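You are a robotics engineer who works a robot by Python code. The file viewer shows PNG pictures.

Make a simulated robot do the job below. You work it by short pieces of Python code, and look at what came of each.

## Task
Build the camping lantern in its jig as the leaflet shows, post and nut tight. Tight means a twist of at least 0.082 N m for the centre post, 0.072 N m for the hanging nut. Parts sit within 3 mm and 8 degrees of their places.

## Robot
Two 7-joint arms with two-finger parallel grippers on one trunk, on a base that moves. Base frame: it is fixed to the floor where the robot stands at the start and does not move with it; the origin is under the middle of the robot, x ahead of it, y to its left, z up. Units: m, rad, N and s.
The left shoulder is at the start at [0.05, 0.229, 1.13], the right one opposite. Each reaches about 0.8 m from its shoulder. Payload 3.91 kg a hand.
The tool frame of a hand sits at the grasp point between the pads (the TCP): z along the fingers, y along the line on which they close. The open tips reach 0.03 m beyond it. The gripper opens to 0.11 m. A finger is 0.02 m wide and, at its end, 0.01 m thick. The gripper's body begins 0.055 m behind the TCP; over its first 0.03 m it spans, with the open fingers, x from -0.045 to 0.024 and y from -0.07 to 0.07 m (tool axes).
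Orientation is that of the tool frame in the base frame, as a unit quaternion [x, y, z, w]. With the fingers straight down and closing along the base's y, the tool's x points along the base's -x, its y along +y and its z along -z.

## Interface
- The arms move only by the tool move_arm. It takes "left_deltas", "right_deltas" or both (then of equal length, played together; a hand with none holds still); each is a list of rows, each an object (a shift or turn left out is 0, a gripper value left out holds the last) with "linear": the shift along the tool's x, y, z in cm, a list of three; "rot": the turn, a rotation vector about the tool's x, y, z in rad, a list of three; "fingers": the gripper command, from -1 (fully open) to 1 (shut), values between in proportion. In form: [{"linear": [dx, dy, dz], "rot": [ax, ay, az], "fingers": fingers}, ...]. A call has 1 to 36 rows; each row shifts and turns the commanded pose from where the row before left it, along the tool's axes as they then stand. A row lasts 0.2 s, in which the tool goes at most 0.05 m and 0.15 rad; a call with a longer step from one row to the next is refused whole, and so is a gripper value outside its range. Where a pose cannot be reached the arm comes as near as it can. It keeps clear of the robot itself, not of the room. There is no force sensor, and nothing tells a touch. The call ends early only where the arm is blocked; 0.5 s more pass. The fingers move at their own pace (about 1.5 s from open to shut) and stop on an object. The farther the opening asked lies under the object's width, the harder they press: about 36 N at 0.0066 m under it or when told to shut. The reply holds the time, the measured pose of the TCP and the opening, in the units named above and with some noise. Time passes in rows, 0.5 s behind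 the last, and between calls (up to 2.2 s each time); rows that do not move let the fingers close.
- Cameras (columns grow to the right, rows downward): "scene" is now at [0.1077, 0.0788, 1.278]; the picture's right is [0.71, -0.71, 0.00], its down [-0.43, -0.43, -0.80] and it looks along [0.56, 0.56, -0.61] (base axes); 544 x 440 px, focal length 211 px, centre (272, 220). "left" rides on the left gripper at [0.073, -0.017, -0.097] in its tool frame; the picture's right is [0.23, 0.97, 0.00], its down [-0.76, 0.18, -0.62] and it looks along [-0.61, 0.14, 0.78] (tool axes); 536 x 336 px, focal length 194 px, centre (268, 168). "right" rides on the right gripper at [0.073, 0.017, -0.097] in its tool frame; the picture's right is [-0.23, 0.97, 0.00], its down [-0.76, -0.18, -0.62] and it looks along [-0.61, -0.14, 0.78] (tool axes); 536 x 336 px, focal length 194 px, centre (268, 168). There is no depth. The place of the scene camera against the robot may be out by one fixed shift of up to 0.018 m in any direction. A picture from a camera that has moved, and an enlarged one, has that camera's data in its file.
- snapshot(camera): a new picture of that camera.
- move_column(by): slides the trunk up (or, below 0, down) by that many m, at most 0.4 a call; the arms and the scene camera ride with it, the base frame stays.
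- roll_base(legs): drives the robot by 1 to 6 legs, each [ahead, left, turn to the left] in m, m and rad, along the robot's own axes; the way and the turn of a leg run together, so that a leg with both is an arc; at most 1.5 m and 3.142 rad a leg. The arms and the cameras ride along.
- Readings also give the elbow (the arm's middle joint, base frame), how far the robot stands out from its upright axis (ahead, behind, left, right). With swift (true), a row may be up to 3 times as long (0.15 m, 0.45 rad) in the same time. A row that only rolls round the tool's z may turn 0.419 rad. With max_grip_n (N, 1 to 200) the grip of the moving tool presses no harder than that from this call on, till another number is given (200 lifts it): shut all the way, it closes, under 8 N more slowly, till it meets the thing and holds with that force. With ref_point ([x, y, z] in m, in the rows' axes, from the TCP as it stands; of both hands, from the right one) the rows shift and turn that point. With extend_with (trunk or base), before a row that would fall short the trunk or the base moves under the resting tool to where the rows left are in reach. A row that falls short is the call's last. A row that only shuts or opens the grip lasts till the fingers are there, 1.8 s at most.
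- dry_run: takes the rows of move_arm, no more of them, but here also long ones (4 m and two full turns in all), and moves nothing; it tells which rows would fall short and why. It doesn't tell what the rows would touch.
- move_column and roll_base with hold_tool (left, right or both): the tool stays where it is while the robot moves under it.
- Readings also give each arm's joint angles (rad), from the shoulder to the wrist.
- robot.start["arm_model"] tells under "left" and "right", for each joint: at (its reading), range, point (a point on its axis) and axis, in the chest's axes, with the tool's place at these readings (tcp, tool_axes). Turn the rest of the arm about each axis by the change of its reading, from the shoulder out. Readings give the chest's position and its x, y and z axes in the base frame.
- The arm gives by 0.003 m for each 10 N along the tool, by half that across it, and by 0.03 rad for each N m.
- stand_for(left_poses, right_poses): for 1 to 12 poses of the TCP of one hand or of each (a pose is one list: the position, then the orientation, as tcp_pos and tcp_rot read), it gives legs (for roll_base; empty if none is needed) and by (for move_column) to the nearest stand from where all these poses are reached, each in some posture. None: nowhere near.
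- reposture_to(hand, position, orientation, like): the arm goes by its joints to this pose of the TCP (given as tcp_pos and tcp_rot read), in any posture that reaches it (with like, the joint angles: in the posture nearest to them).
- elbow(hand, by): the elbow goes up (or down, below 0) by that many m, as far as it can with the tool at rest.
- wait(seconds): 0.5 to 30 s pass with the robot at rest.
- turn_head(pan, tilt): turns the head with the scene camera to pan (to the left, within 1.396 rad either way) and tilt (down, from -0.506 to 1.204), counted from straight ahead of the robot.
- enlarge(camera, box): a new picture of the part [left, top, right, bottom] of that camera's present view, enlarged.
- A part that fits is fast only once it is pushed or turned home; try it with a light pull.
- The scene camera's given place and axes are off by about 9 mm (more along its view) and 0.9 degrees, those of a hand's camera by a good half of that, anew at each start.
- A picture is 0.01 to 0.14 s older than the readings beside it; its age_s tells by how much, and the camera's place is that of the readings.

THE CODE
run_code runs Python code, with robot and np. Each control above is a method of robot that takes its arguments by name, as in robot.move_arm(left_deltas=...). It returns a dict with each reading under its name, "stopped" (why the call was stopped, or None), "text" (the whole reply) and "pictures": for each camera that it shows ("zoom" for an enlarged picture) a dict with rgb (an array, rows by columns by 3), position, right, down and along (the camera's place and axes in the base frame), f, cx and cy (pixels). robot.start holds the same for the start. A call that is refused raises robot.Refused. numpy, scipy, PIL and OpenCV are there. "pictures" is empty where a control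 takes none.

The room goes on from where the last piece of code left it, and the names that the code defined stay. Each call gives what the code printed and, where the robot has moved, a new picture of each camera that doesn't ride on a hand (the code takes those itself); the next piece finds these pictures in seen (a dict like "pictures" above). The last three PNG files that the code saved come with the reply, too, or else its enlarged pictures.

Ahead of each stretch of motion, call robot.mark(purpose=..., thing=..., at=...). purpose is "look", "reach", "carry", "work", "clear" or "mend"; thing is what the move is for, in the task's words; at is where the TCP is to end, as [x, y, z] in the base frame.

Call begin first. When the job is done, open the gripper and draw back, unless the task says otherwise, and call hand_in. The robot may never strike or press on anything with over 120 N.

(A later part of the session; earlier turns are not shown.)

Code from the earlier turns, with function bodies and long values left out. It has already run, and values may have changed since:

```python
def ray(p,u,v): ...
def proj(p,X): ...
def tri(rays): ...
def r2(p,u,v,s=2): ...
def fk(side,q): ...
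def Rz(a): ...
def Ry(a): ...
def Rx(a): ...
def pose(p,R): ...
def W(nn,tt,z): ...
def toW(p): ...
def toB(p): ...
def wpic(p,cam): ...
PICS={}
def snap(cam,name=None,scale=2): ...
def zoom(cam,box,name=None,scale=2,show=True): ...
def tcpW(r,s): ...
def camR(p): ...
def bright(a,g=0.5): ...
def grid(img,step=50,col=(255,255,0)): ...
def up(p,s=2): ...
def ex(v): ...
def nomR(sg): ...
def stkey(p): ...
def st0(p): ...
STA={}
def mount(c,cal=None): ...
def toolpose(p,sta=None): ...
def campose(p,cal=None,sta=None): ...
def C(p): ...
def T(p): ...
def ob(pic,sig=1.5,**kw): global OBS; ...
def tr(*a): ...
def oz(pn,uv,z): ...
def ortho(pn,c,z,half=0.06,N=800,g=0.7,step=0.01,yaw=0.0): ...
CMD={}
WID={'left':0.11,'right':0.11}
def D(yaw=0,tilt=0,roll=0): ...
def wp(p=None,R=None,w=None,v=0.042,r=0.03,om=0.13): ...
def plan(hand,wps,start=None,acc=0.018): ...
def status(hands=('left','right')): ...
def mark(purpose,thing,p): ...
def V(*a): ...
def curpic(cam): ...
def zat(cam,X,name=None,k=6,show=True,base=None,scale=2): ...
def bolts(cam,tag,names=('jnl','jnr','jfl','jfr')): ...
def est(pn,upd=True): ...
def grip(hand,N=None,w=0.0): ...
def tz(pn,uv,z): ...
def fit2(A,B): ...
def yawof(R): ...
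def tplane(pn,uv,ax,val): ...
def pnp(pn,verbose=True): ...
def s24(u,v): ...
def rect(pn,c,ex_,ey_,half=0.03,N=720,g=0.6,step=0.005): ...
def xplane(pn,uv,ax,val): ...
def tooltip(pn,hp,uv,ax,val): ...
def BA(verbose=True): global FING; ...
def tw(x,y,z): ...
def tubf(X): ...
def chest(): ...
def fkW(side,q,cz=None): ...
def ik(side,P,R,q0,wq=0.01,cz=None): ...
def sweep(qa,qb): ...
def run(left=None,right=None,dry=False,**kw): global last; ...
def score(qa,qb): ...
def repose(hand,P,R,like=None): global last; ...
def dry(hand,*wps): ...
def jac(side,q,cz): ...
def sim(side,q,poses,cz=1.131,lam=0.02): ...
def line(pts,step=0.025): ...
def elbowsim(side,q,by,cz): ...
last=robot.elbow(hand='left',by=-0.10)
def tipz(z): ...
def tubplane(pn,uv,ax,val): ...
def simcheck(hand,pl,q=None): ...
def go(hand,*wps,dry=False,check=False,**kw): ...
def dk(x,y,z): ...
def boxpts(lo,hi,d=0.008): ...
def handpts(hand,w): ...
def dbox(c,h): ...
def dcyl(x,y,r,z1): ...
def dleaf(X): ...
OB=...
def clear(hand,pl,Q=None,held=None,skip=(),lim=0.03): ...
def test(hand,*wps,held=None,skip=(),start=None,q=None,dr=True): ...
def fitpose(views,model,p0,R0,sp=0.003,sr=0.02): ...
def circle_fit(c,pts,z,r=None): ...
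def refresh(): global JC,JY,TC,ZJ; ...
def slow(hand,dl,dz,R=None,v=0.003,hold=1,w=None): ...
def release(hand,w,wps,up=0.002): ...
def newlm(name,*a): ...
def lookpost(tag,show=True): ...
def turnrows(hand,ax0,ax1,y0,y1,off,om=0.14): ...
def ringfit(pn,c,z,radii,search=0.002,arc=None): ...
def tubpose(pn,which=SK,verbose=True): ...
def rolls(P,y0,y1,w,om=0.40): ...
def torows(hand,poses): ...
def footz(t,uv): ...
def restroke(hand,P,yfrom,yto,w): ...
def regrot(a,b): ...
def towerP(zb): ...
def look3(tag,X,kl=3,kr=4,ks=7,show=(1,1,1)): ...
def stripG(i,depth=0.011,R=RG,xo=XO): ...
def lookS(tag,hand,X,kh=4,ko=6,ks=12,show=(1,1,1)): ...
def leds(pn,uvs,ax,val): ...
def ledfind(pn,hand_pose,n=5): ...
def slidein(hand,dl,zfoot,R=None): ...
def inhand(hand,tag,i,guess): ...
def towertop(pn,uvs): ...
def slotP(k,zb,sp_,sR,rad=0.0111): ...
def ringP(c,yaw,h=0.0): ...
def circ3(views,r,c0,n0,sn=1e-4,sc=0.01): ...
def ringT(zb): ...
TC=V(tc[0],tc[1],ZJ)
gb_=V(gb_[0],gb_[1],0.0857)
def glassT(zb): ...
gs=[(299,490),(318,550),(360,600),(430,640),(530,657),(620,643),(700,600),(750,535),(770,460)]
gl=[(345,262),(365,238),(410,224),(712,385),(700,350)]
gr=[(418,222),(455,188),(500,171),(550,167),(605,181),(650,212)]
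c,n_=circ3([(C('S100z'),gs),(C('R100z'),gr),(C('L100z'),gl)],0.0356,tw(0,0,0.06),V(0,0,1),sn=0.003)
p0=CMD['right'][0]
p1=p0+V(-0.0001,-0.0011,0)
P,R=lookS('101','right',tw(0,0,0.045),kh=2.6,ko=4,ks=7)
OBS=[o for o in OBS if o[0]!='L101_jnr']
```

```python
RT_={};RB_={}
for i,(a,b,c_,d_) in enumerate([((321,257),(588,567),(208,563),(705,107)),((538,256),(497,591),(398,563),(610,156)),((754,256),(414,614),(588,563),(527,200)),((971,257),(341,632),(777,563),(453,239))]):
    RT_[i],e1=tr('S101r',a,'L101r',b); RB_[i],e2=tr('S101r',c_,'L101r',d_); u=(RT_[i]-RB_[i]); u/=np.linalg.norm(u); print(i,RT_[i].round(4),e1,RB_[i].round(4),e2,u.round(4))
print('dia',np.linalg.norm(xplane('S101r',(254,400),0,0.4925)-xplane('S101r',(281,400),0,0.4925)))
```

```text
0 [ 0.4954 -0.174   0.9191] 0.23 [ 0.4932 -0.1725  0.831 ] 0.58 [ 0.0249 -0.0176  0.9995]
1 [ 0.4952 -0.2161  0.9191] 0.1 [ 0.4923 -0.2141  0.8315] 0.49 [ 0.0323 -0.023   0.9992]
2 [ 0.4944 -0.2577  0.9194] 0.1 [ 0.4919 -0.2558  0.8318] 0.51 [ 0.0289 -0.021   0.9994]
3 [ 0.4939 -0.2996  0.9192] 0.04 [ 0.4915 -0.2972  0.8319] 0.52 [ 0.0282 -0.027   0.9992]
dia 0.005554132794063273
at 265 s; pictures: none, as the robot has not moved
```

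```python
OB['glassJ']=dcyl(TC[0],TC[1],0.036,ZJ+0.139)
for k in ['sR','sB','sF','sL','tower','ringJ']: OB.pop(k,None)
UR=V(0.027,-0.021,1);UR/=np.linalg.norm(UR)
def lean(u): 
    ax=np.cross(V(0,0,1),u); return ex(ax/np.linalg.norm(ax)*np.arcsin(np.linalg.norm(ax)))
YR=88
RRod=lean(UR)@D(YR)
for i in range(4): OB['rod%d'%(i+1)]=dcyl(RT_[i][0]-0.0005,RT_[i][1]+0.0004,0.003,0.919)
def rodG(i): return RT_[i]-UR*0.002
p0,R0=CMD['right']; PG=rodG(0)
WR=[wp(p0+V(0,0,0.062),v=0.03,r=0.02),wp(p0+V(0.035,-0.05,0.095),D(65),0.06,r=0.04),wp(PG+UR*0.062,RRod,0.018,r=0.02),wp(PG+UR*0.04,v=0.006)]
keep=WID['right']; WID['right']=0.083; qe,st=test('right',*WR,start=(p0+V(0,0,0.003),R0)); WID['right']=keep
pl=release('right',0.083,WR,up=0.0028); WID['right']=keep
if run(right=pl,dry=True):
    mark('reach','rod',PG)
    run(right=pl)
    zat('right',RT_[0]-UR*0.03,'R102z',k=2.5); bolts('right','R102'); zat('scene',tw(0,0,0.085),'S102z',k=6); bolts('scene','S102'); pnp('S102z',False); zat('left',tw(0,0,0.09),'L102z',k=2.6)
```

```text
sim right end [ 1.58  0.67 -1.54  1.6   1.61 -1.61 -0.61] max q2 0.67 margins [1.26 0.66 0.96 0.62 1.13 0.34 2.33] err 0.0 elbow [ 0.31 -0.41  1.14]
clearance mm: {'post/body': 16.0, 'glassJ/fing': 3.5, 'post/fing': -0.4, 'rod1/fing': 9.9}
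15 rows: every row is in reach
right t 268.4 P [ 0.4958 -0.1742  0.9554] err mm [-0.7  0.6 -1.7] rot err [ 0.0008 -0.0015  0.0039] w 0.0196 q [1.562, 0.672, -1.527, 1.597, 1.6, -1.607, -0.616] elbow [ 0.307 -0.404  1.133] chest z 1.1356
right bolts {'jnr': [0.36, 0.89, 5249], 'jfr': [0.46, 0.69, 6551]}
scene bolts {'jnl': [-0.12, -0.16, 5469], 'jnr': [-0.23, -0.09, 5430], 'jfl': [-0.21, -0.15, 5582], 'jfr': [-0.23, -0.19, 5465]}
at 268 s; pictures: scene, R102z.png, S102z.png, L102z.png
```

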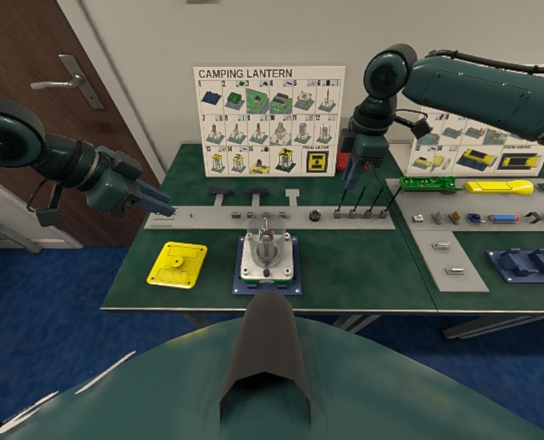

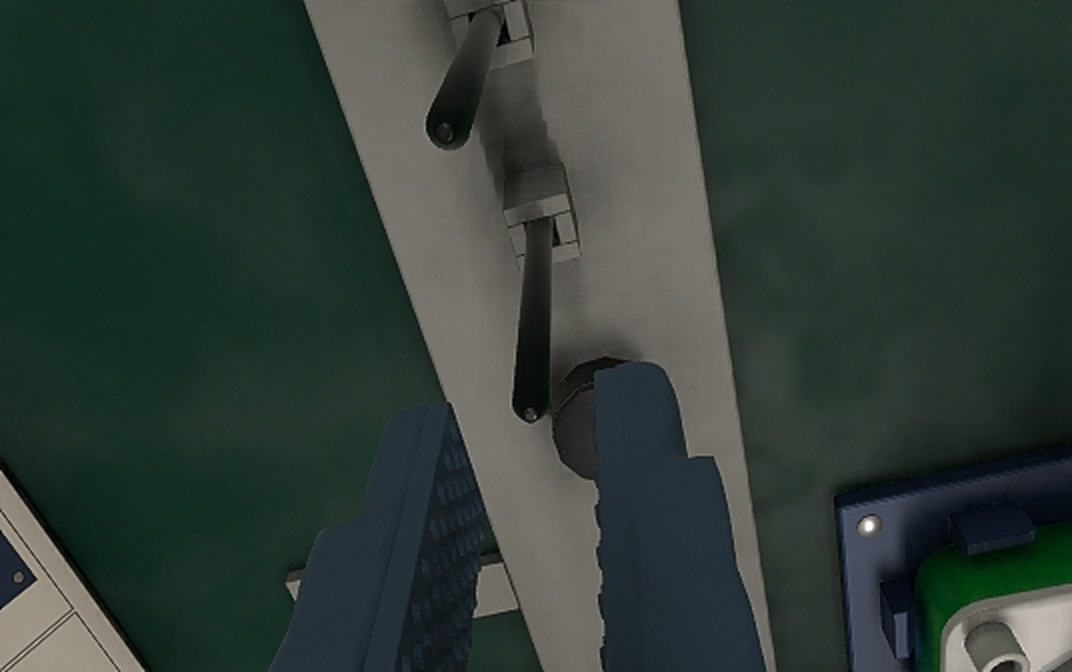

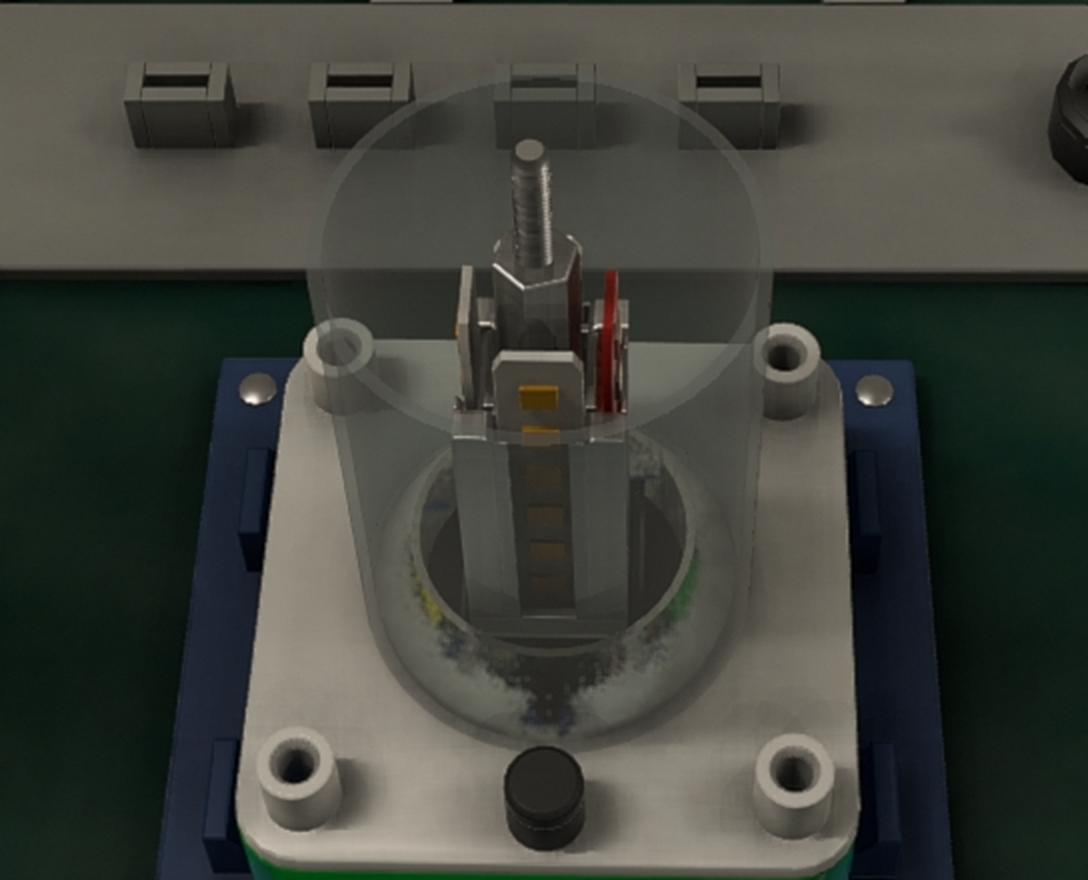

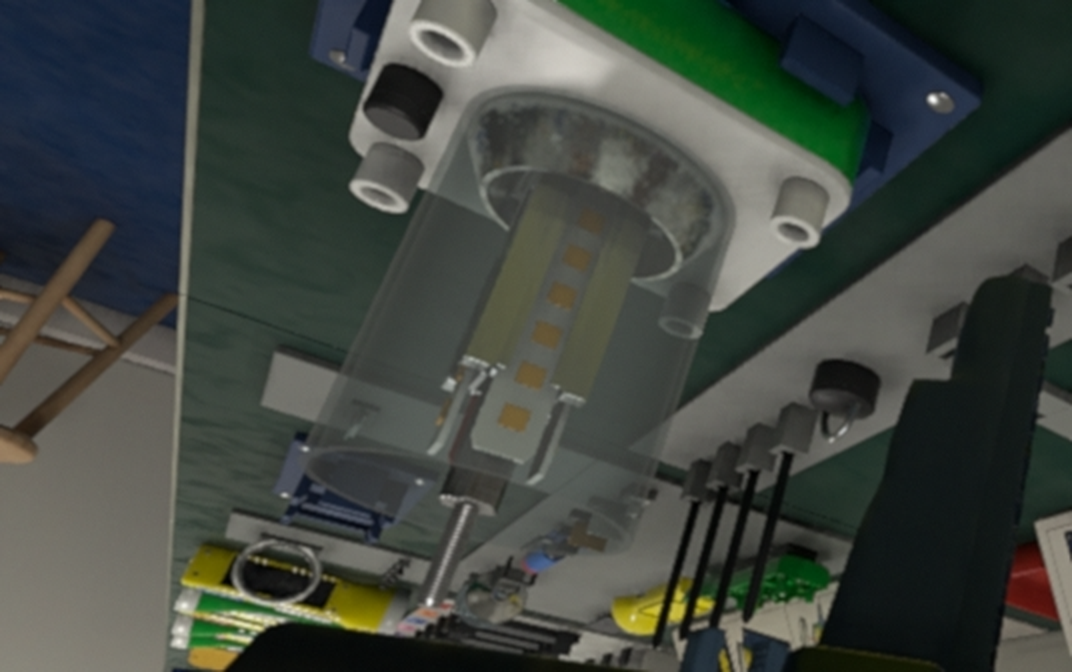

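```python
OB['post']=(lambda a,b:(lambda X:np.minimum(a(X),b(X))))(dcyl(TC[0],TC[1],0.007,ZJ+0.139),dcyl(TC[0],TC[1],0.003,ZJ+0.165))
pnp('R102z',False); P,R=est('R102z'); STA[stkey(PICS['L102z'])]=STA[stkey(PICS['L101z'])]
gs=[(306,265),(325,180),(400,112),(470,86),(540,79),(620,90),(700,130),(760,200),(773,270),(745,350),(670,417),(540,445),(410,412),(335,345)]
gl=[(305,462),(330,485),(400,515),(560,553),(632,545)]
c,n_=circ3([(C('S102z'),gs),(C('L102z'),gl)],0.036,tw(0,0,0.139),V(0,0,1),sn=0.005); print('glass top',tubf(c),n_, circle_fit(C('S102z'),gs,ZJ+0.139))
tc,ya=tubpose('S102z',which=[(-1,1),(-1,-1),(1,-1)])
X,e=tr('R102z',(530,414),'S101r',(321,257)); print('rod tip',X,e,'in tool',R.T@(X-P)*1000)
print(tr('R102z',(445,132),'S101r',(538,256)))
```

```text
right actual [ 0.4952 -0.1736  0.9558] actual-cmd mm [-1.21  1.23 -1.28] rot [ 0.0025 -0.0011  0.0066]
circ res 3.5
glass top [  1.75  -0.27 137.11] [ 0.0129 -0.0127  0.9998] (array([0.3555, 0.0132, 0.0354]), np.float64(0.0013631104930182797))
S102z deck centre [0.3551 0.0134] yaw -1.2 res [[-0.16, -0.06], [-0.09, 0.23], [0.25, -0.17]]
rod tip [ 0.4954 -0.1743  0.9186] 0.24 in tool [ 1.5949 -1.233  37.23  ]
(array([ 0.495 , -0.2164,  0.9189]), 0.22)
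at 268 s; pictures: none, as the robot has not moved
```

```python
for i in range(4): RT_[i]=RT_[i]+V(-0.0001,-0.0003,-0.0004)
PG=rodG(0)+V(0.0006,-0.0006,0.0005)
run(right=plan('right',[wp(PG+UR*0.006,v=0.012,r=0.001,w=0.014),wp(PG,v=0.004,w=0.013)]))
grip('right',22)
zat('right',RT_[0]-UR*0.04,'R103z',k=2.8); bolts('right','R103'); pnp('R103z',False); P,R=est('R103z'); print('tip in tool',R.T@(RT_[0]-P)*1000,'foot',R.T@(RT_[0]-UR*0.114-P)*1000)
```

```text
right t 269.9 P [ 0.4955 -0.1742  0.9152] err mm [-0.4  0.7 -2.1] rot err [-0.0003  0.0002  0.004 ] w 0.0128 q [1.494, 0.672, -1.571, 1.595, 1.545, -1.524, -0.618] elbow [ 0.303 -0.407  1.121] chest z 1.1402
right t 270.7 P [ 0.4959 -0.1741  0.9153] err mm [ 0.1  0.8 -2. ] rot err [ 0.0035 -0.0021  0.0039] w 0.0052 q [1.494, 0.672, -1.571, 1.597, 1.543, -1.524, -0.616] elbow [ 0.303 -0.407  1.121] chest z 1.1402
right bolts {'jnr': [-0.01, 0.4, 5247], 'jfr': [0.25, 0.08, 6364]}
right actual [ 0.4949 -0.1731  0.9157] actual-cmd mm [-0.93  1.73 -1.56] rot [ 0.0018 -0.002   0.0069]
tip in tool [ 1.091  -0.341  -3.0969] foot [  1.2859  -0.1409 110.9027]
at 271 s; pictures: scene, R103z.png
```

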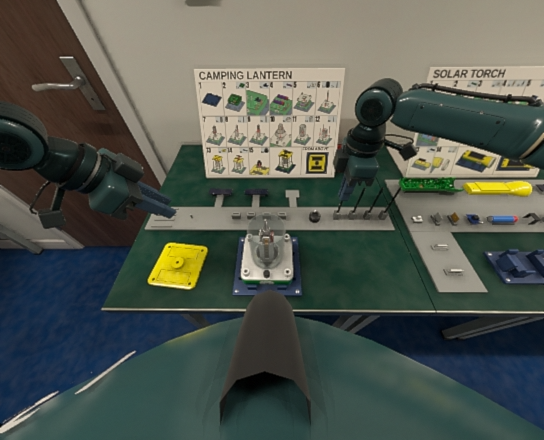

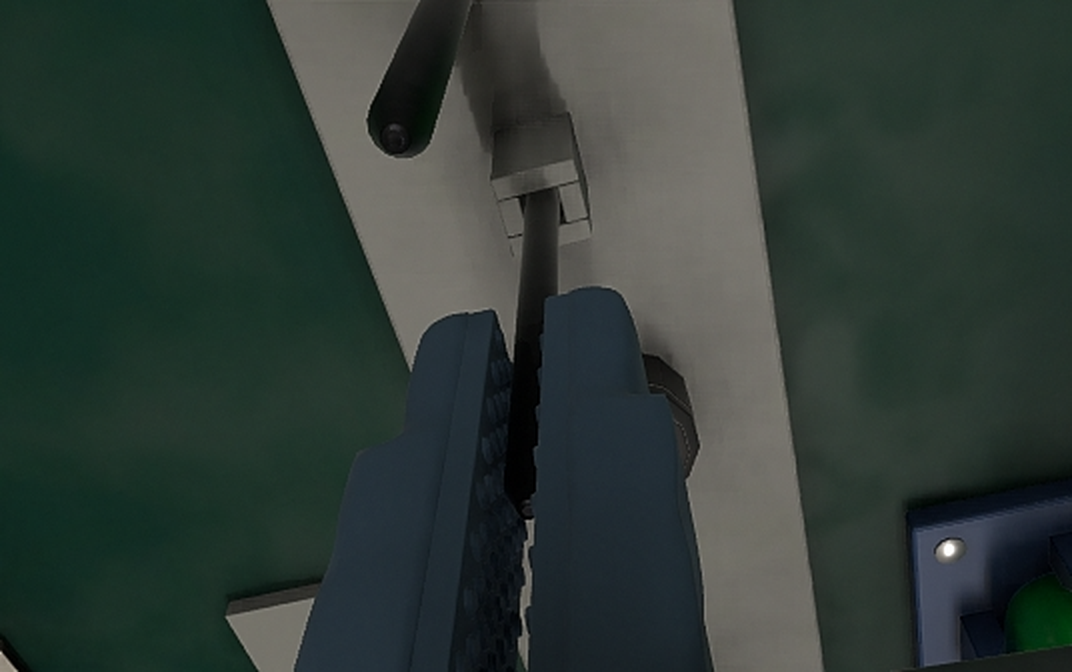

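```python
def clear(hand,pl,Q=None,held=None,skip=(),lim=0.03,w=None):
    global CLR
    out={}; prev=(CMD[hand][0],CMD[hand][1],WID[hand]); dense=[]
    for p in pl:
        dense+=[(prev[0]+(p[0]-prev[0])*s,p[1] if s>0.5 else prev[1],p[2]) for s in (0.25,0.5,0.75,1)]; prev=p
    for p,R,w_ in dense:
        H=handpts(hand,w_ if w_>0.001 else last[hand+'_width']+0.001)
        if held is not None: H['held']=held
        for k,X in H.items():
            X=p+X@R.T
            for n_,f in OB.items():
                if n_ in skip: continue
                d=f(X).min()
                if d<out.get((n_,k),(lim,))[0]: out[(n_,k)]=(d,p)
    if Q is not None:
        for q in Q:
            pts=fkW(hand,q)[2]; X=np.vstack([np.linspace(pts[1],pts[3],10),np.linspace(pts[3],pts[5],14)])
            for n_,f in OB.items():
                d=f(X).min()-0.062
                if d<out.get((n_,'arm'),(lim,))[0]: out[(n_,'arm')]=(d,pts[3])
    CLR={k[0]+'/'+k[1]:round(float(v[0])*1000,1) for k,v in out.items()}; print('clearance mm:',CLR)
def okclr(m=3): return min(list(CLR.values())+[99])>=m
RL=0.114; RV=D(YR)
def rodpts(f): return np.array([f+V(0.0026*np.cos(a),0.0026*np.sin(a),-h) for a in np.arange(0,6.2,1.05) for h in np.arange(0,0.08,0.006)])
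def sockT(ab,zb,f,R=None): return tw(0.043*ab[0],0.043*ab[1],zb)-(RV if R is None else R)@f
rf=V(0.0012,0,0.111); AB=(1,1); OB.pop('rod1',None); p0=CMD['right'][0]
PH=sockT(AB,0.055,rf)
W2=[wp(p0+UR*0.032,v=0.014,r=0.002),wp(p0+V(-0.004,0.015,0.075),RV,r=0.03),wp(PH+V(0.035,-0.03,0.018),r=0.03),wp(PH+V(0,0,0.008),v=0.02,r=0.005),wp(PH,v=0.003)]
test('right',*W2,held=rodpts(rf),skip=('table','tray'))
def lookrod(tag,ab,show=(1,1,1)):
    return lookS(tag,'right',tw(0.043*ab[0],0.043*ab[1],0.054),kh=8,ko=10,ks=16,show=show)
if okclr():
    mark('carry','rod',sockT(AB,0.035,rf))
    pl=plan('right',W2); run(right=pl+[pl[-1]])
    P,R=lookrod('104',AB); print('foot by hand',tubf(P+R@rf))
```

```text
sim right end [ 1.61  0.1  -1.54  1.61  1.61 -1.61 -0.03] max q2 0.67 margins [1.33 0.5  1.01 0.87 1.23 0.35 2.39] err 0.0 elbow [ 0.36 -0.24  1.15]
clearance mm: {'rod2/fing': 28.3, 'glassJ/fing': 9.1, 'sock11/held': 6.0, 'glassJ/held': 22.3, 'tub/held': 20.0}
14 rows: every row is in reach
right t 273.8 P [0.3999 0.0562 0.973 ] err mm [ 0.7 -0.6 -1.9] rot err [0.0012 0.0055 0.0067] w 0.0055 q [1.602, 0.105, -1.515, 1.604, 1.607, -1.627, -0.04] elbow [ 0.359 -0.239  1.145] chest z 1.1352
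right bolts {'jfl': [0.51, 0.25, 5229]}
right actual [0.3996 0.0575 0.9734] actual-cmd mm [ 0.44  0.67 -1.47] rot [0.0031 0.0057 0.0049]
left bolts {'jnl': [0.01, -1.37, 5040], 'jnr': [-1.16, -3.52, 3969], 'jfl': [0.62, -1.5, 5440]}
scene bolts {'jnl': [-0.06, -0.11, 5522], 'jnr': [-0.15, -0.11, 5384], 'jfl': [-0.09, -0.16, 5596], 'jfr': [-0.04, -0.2, 5753]}
foot by hand [42.79 44.01 53.52]
at 274 s; pictures: scene, R104z.png, L104z.png, S104z.png
```

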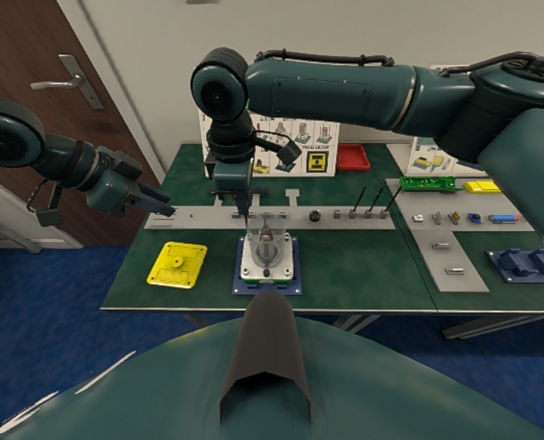

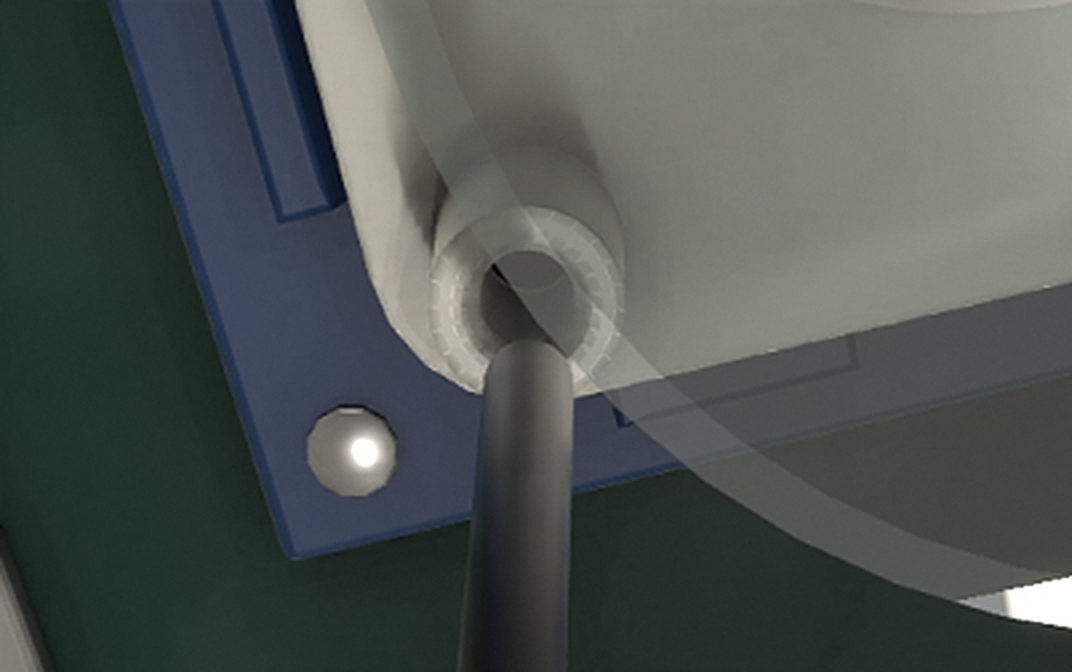

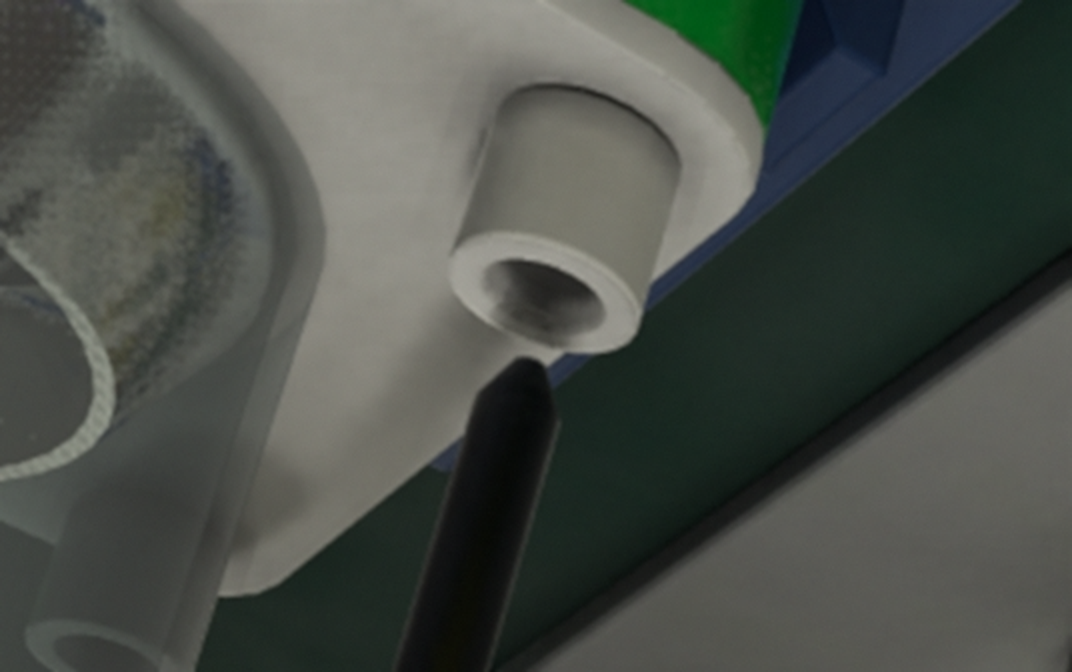

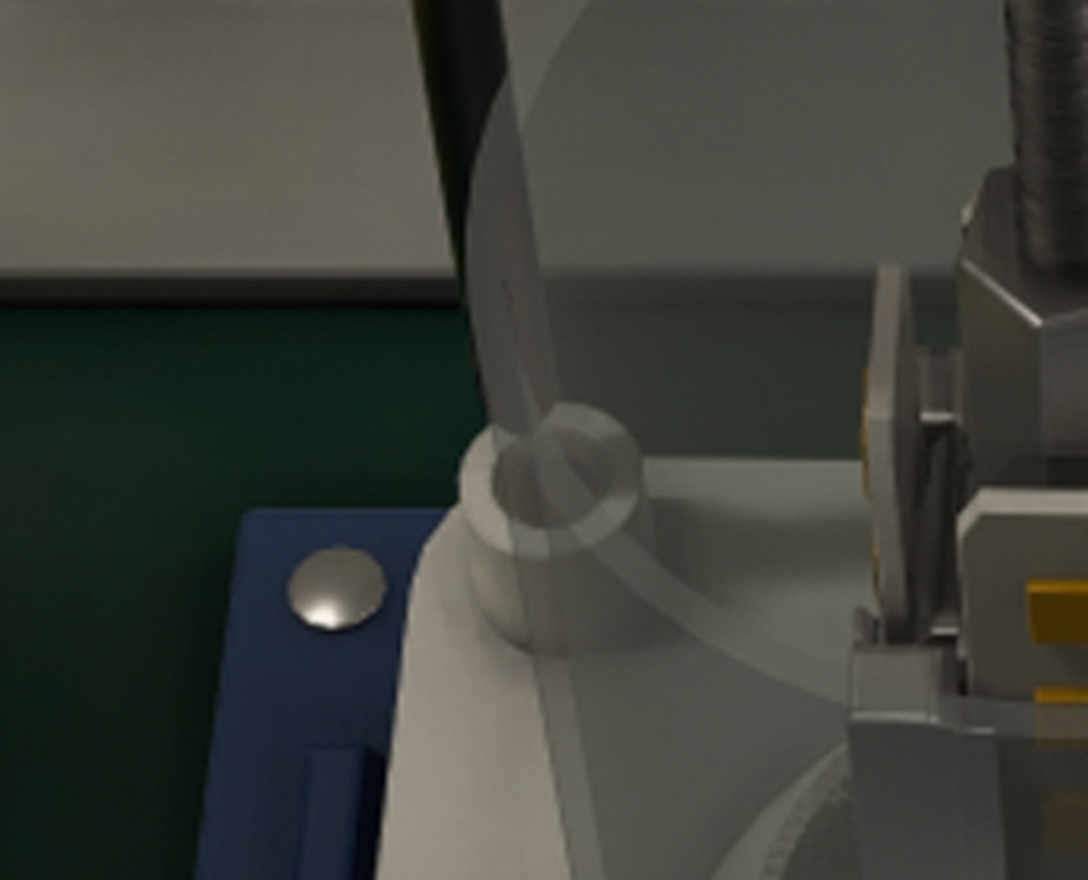

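```python
OBS=[o for o in OBS if o[0]!='L104_jnr']; pnp('L104z',False)
def linefrom(*views):
    "each view: (pic, uv1, uv2) on the axis; returns point(z) function in the tub frame (mm)"
    Ns=[];ds=[]
    for pn,a,b in views:
        o,d1=ray(C(pn),a[0]/2,a[1]/2);_,d2=ray(C(pn),b[0]/2,b[1]/2);n=np.cross(d1,d2);n/=np.linalg.norm(n);Ns.append(n);ds.append(n@o)
    Ns=np.array(Ns);ds=np.array(ds)
    def at(z):
        zz=ZJ+z; xy=np.linalg.lstsq(Ns[:,:2],ds-Ns[:,2]*zz,rcond=None)[0]; return tubf(V(xy[0],xy[1],zz))
    return at
at=linefrom(('L104z',(512,420),(442,665)),('S104z',(521,380),(457,5)))
print('rod',at(0.054),at(0.09),'socket',tubf(tr('L104z',(547,293),'S104z',(552,480))[0]),'tip z',tubplane('L104z',(531,362),1,at(0.054)[1]/1000))
```

```text
rod [42.78 43.89 54.  ] [43.1  43.96 90.  ] socket [42.94 42.9  48.61] tip z [42.96 43.89 55.17]
at 274 s; pictures: none, as the robot has not moved
```

```python
mark('work','rod',sockT(AB,0.035,rf))
slow('right',(-0.1,-0.8),-22.0,R=ex(V(0,-0.003,0))@RV,v=0.003,hold=0)
P,R=lookS('105','right',tw(0.043,0.043,0.06),kh=5,ko=5,ks=10,show=(0,1,0)); print('foot by hand',tubf(P+R@rf))
```

```text
right t 275.7 P [0.3991 0.0555 0.9536] err mm [-0.  -0.5  0.7] rot err [-0.0023 -0.0008  0.0067] w 0.0055 q [1.576, 0.106, -1.557, 1.616, 1.573, -1.587, -0.031] elbow [ 0.361 -0.239  1.14 ] chest z 1.1358
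right bolts {'jfl': [0.79, 1.2, 5242]}
right actual [0.3986 0.0566 0.9536] actual-cmd mm [-0.49  0.59  0.73] rot [-0.001  -0.0016  0.0044]
left bolts {'jnl': [0.03, -1.34, 5006], 'jfl': [0.6, -1.46, 5433]}
scene bolts {'jnl': [-0.14, -0.2, 5512], 'jnr': [-0.14, -0.18, 5393], 'jfl': [-0.16, -0.21, 5616], 'jfr': [-0.09, -0.17, 5697]}
foot by hand [42.93 42.67 33.73]
at 276 s; pictures: scene, L105z.png
```

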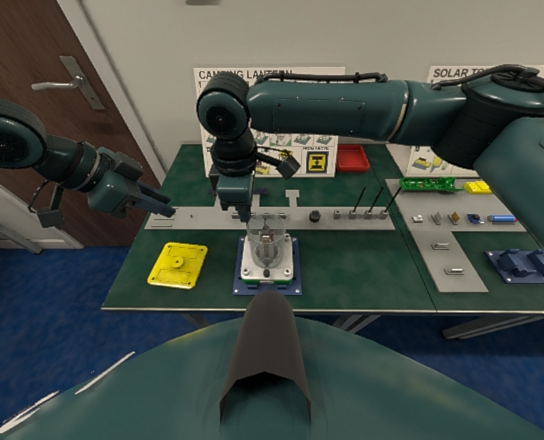

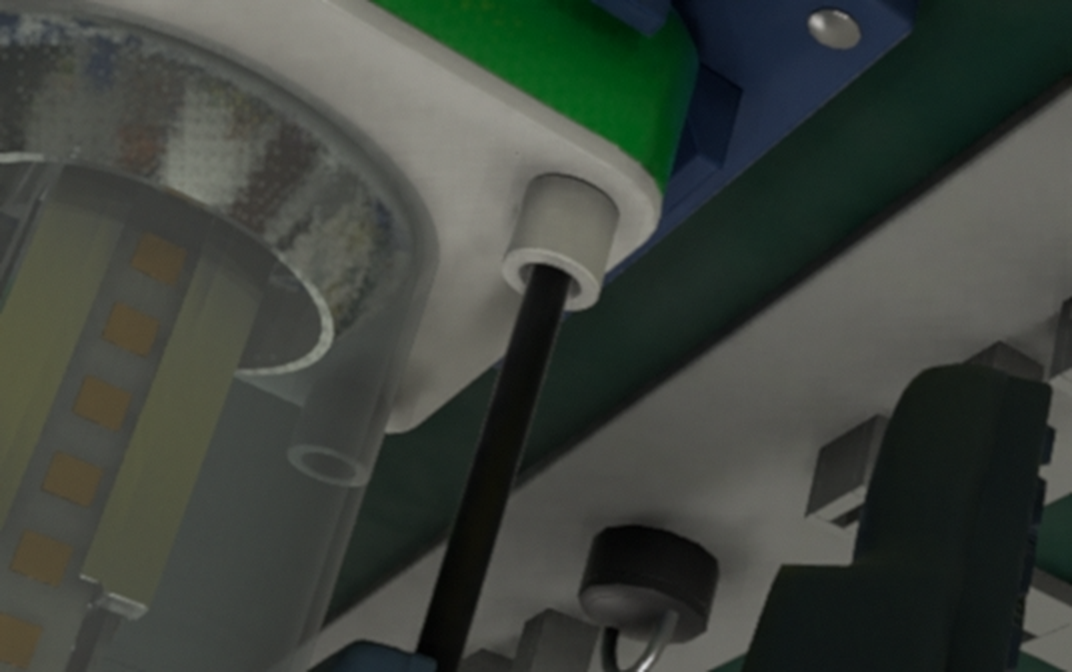

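```python
slow('right',(0,0),-2.2,v=0.002,hold=0)
P,R=lookS('106','right',tw(0.043,0.043,0.06),kh=5,ko=5,ks=10,show=(0,0,0)); print('foot by hand',tubf(P+R@rf))
```

```text
right t 276.3 P [0.3992 0.0553 0.9536] err mm [ 0.1 -0.7  2.9] rot err [ 0.0004 -0.0014  0.0067] w 0.0055 q [1.574, 0.108, -1.557, 1.616, 1.571, -1.585, -0.033] elbow [ 0.36  -0.244  1.139] chest z 1.1358
right bolts {'jfl': [0.79, 1.18, 5245]}
right actual [0.3987 0.0565 0.9536] actual-cmd mm [-0.39  0.48  2.9 ] rot [ 0.0008 -0.0017  0.0051]
left bolts {'jnl': [0.03, -1.38, 5035], 'jnr': [-1.17, -3.46, 3936], 'jfl': [0.63, -1.46, 5415]}
scene bolts {'jnl': [-0.12, -0.1, 5501], 'jnr': [-0.14, -0.08, 5396], 'jfl': [-0.16, -0.12, 5644], 'jfr': [-0.08, -0.1, 5748]}
foot by hand [43.05 42.77 33.7 ]
at 276 s; pictures: scene, 1709_zoom.png, 1710_zoom.png, 1711_zoom.png
```

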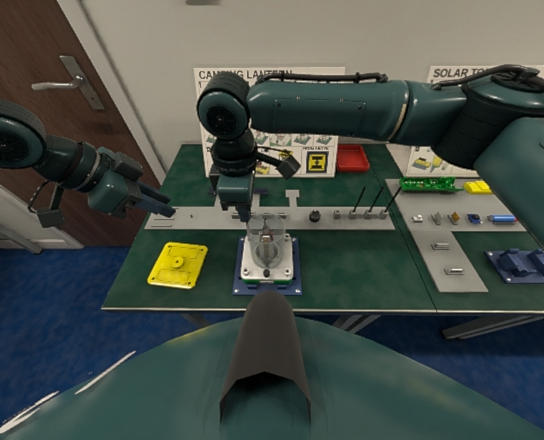

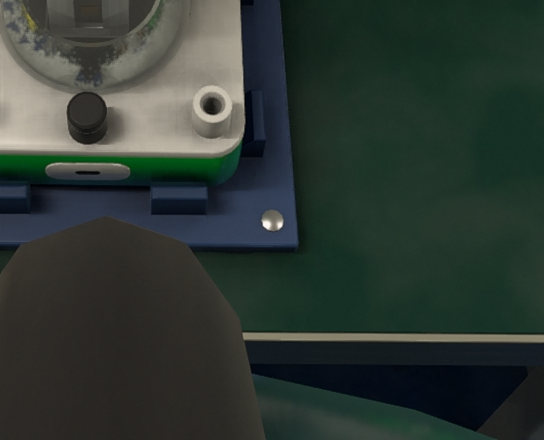

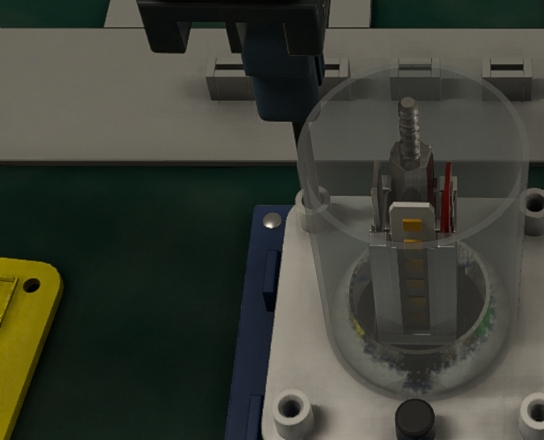

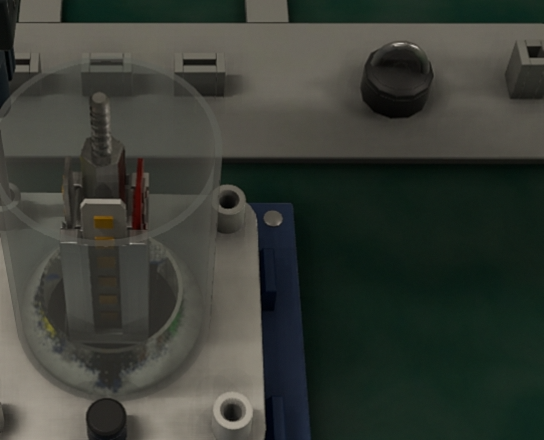

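```python
BADB=lambda: None
def cleanL():
    global OBS
    OBS=[o for o in OBS if not(o[0].startswith('L') and o[0].endswith('_jnr') and int(o[0][1:].split('_')[0])>=98)]
cleanL()
def torod(i,ab,via):
    OB['rodJ%d%d'%ab]=dcyl(*tw(0.043*ab[0],0.043*ab[1],0)[:2],0.003,ZJ+0.148)
    p0,R0=CMD['right']; PG=rodG(i)+V(0.0005,-0.0007,0.001)
    WR=[wp(p0+V(0,0,0.05),v=0.025,r=0.012)]+[wp(v_,r=0.04) for v_ in via]+[wp(PG+UR*0.055,RRod,0.016,r=0.02),wp(PG+UR*0.006,v=0.014,r=0.001,w=0.014),wp(PG,v=0.004,w=0.013)]
    keep=WID['right']; WID['right']=0.014; test('right',*WR,start=(p0+V(0,0,0.003),R0)); WID['right']=keep
    if not okclr(2.5): raise RuntimeError('clearance')
    pl=release('right',0.014,WR,up=0.003); WID['right']=keep
    if not run(right=pl,dry=True): raise RuntimeError('dry')
    mark('reach','rod',PG); run(right=pl)
def rodcheck(i,tag):
    zat('right',RT_[i]-UR*0.04,'R'+tag+'z',k=2.8); bolts('right','R'+tag); pnp('R'+tag+'z',False); P,R=est('R'+tag+'z')
    t_=R.T@(RT_[i]-P); f=R.T@(RT_[i]-UR*0.1125-P); print('tip in tool',t_*1000,'foot',f*1000); return t_,f
torod(1,(1,1),[tw(0.085,0.0,0.198)])
t_,f_=rodcheck(1,'107')
zat('scene',tw(0.02,0.02,0.1),'S107z',k=7); bolts('scene','S107'); pnp('S107z',False); zat('left',tw(0.043,0.043,0.1),'L107z',k=2.6); bolts('left','L107'); cleanL(); pnp('L107z',False)
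```

```text
sim right end [ 1.49  0.77 -1.54  1.61  1.54 -1.55 -0.7 ] max q2 0.77 margins [1.31 0.51 1.03 0.85 1.21 0.33 2.3 ] err 0.0 elbow [ 0.29 -0.43  1.12]
clearance mm: {'glassJ/fing': 6.1, 'rodJ11/fing': 3.6, 'rod2/fing': 2.7, 'rod3/fing': 28.1}
17 rows: every row is in reach
right t 280.4 P [ 0.4958 -0.218   0.9155] err mm [ 0.3 -0.9 -2.2] rot err [ 0.0002  0.003  -0.0005] w 0.0132 q [1.45, 0.768, -1.51, 1.599, 1.52, -1.553, -0.709] elbow [ 0.285 -0.429  1.113] chest z 1.14
right bolts {'jnr': [0.3, -0.49, 5290]}
right actual [ 0.4959 -0.2163  0.9154] actual-cmd mm [ 0.36  0.78 -2.3 ] rot [0.0011 0.0033 0.0011]
tip in tool [ 0.0839  0.902  -3.2774] foot [  0.192    0.519  109.2219]
scene bolts {'jnl': [-0.11, -0.13, 5479], 'jnr': [-0.16, -0.08, 5421], 'jfl': [-0.18, -0.07, 5538], 'jfr': [-0.16, -0.12, 5488]}
left bolts {'jnl': [0.04, -1.37, 5219], 'jfl': [0.59, -1.44, 5476]}
at 280 s; pictures: scene, R107z.png, S107z.png, L107z.png
```

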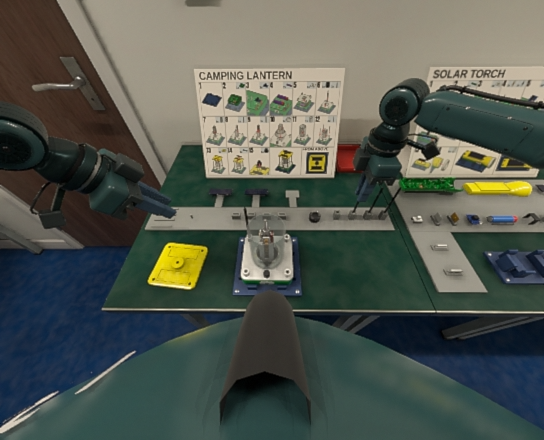

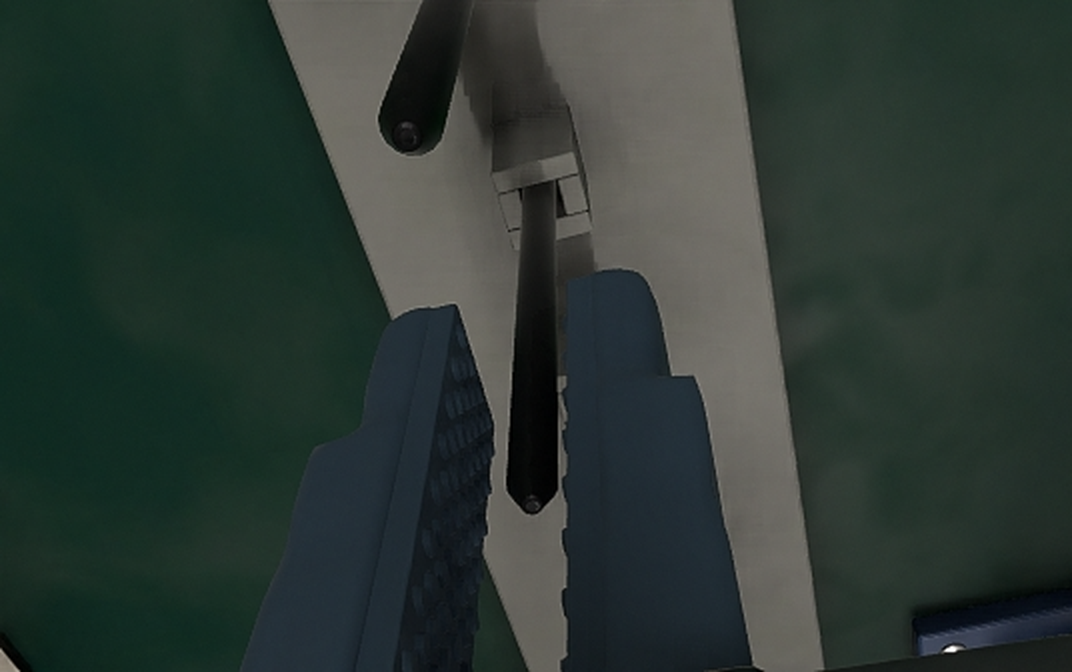

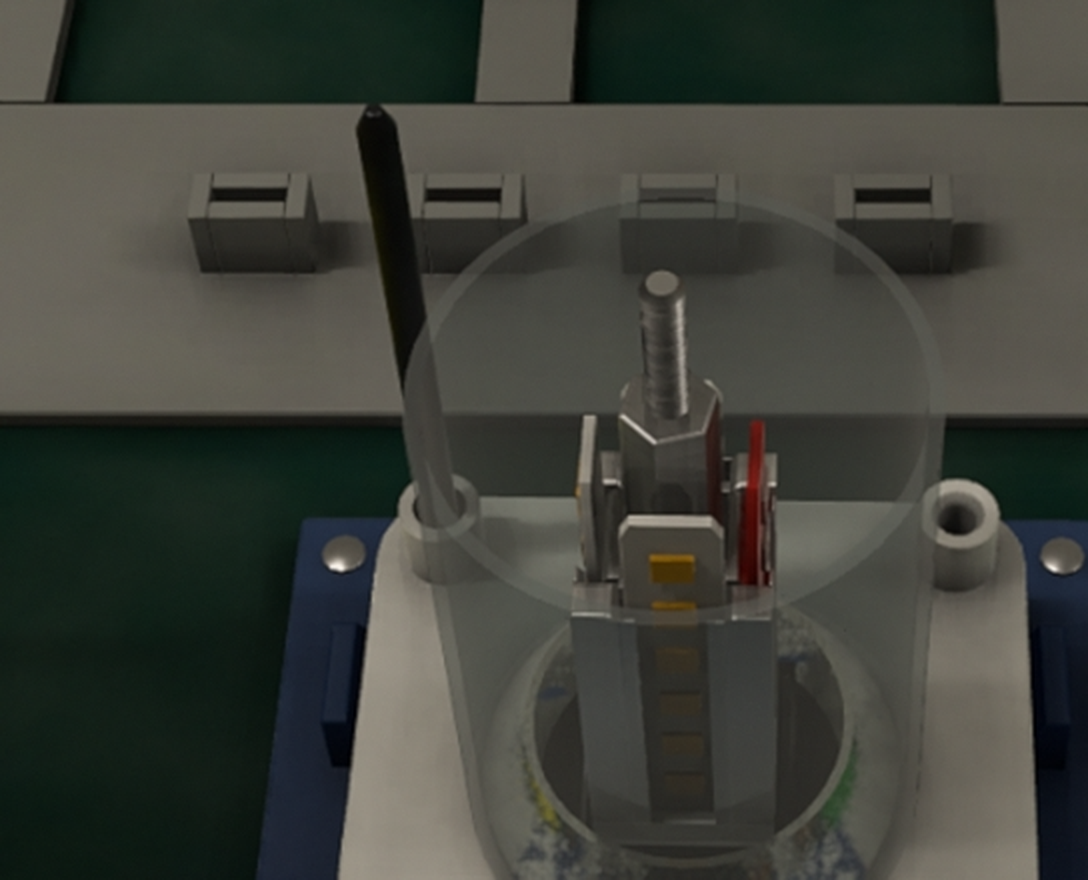

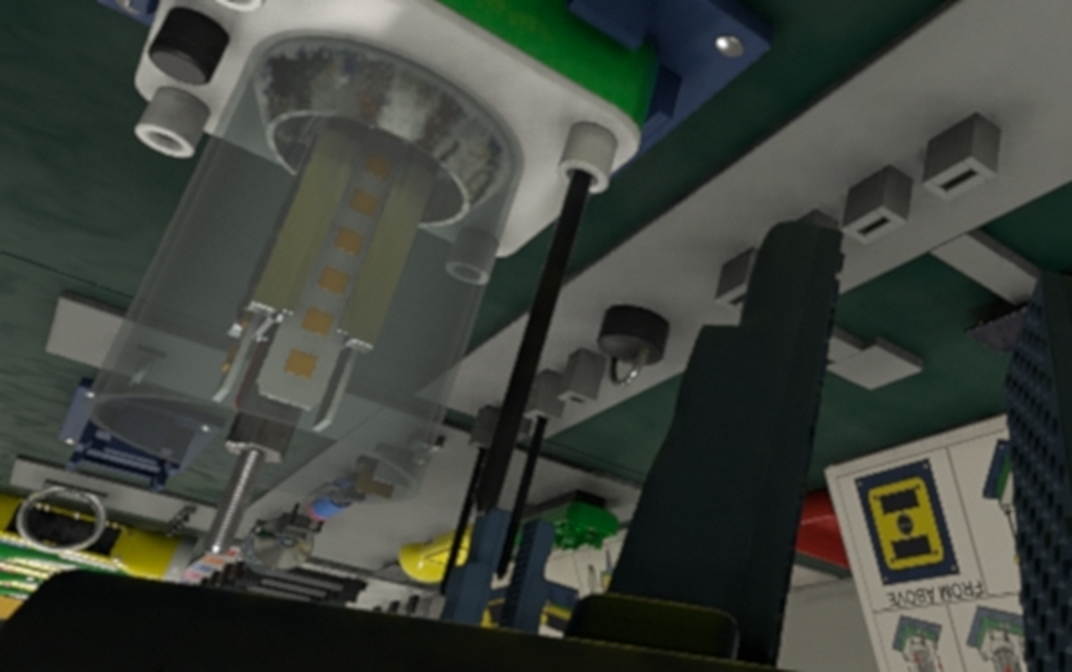

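```python
print('rod 1 tip',tubf(tr('S107z',(374,110),'L107z',(485,513))[0]))
grip('right',22)
rf=V(f_[0],0,f_[2]); AB=(-1,1); OB.pop('rod2',None); p0=CMD['right'][0]
PH=sockT(AB,0.055,rf)
W2=[wp(p0+UR*0.032,v=0.014,r=0.002),wp(p0+V(-0.02,0.012,0.078),RV,r=0.03),wp(sockT((-1.55,-1.3),0.075,rf),r=0.05),wp(sockT((-1.5,0.7),0.072,rf),r=0.02),wp(PH+V(0,0,0.008),v=0.016,r=0.005),wp(PH,v=0.003)]
test('right',*W2,held=rodpts(rf),skip=('table','tray'))
if okclr():
    mark('carry','rod',sockT(AB,0.035,rf))
    pl=plan('right',W2); run(right=pl+[pl[-1]])
    P,R=lookrod('108',AB,show=(0,1,1)); cleanL(); pnp('L108z',False); print('foot by hand',tubf(P+R@rf))
```

```text
rod 1 tip [ 43.49  42.77 147.37]
right t 281.6 P [ 0.4957 -0.2181  0.9154] err mm [ 0.1 -1.  -2.3] rot err [0.0003 0.003  0.0012] w 0.0049 q [1.45, 0.768, -1.51, 1.599, 1.522, -1.555, -0.709] elbow [ 0.285 -0.429  1.113] chest z 1.14
sim right end [ 1.59  0.1  -1.51  1.89  1.61 -1.62  0.26] max q2 0.78 margins [1.35 0.5  1.05 0.32 1.18 0.31 2.3 ] err 0.0 elbow [ 0.36 -0.24  1.15]
clearance mm: {'rod3/fing': 27.6, 'sock-1-1/held': 26.5, 'glassJ/fing': 8.3, 'glassJ/held': 22.3, 'knob/held': 26.1, 'sock-11/held': 6.0, 'tub/held': 20.0}
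17 rows: every row is in reach
right t 285.4 P [0.3133 0.0586 0.972 ] err mm [ 0.1  1.1 -1.1] rot err [ 0.0017  0.0011 -0.0005] w 0.0049 q [1.611, 0.096, -1.499, 1.887, 1.632, -1.628, 0.258] elbow [ 0.363 -0.239  1.141] chest z 1.1288
right bolts {}
right actual [0.3127 0.059  0.972 ] actual-cmd mm [-0.52  1.47 -1.1 ] rot [ 0.0037 -0.0002  0.0016]
left bolts {'jnl': [0.05, -1.34, 5046], 'jfl': [0.64, -1.44, 5452]}
scene bolts {'jnl': [-0.12, -0.07, 5495], 'jnr': [-0.1, -0.08, 5387], 'jfr': [-0.16, -0.18, 5407]}
foot by hand [-43.54  44.86  53.9 ]
at 285 s; pictures: scene, L108z.png, S108z.png
```

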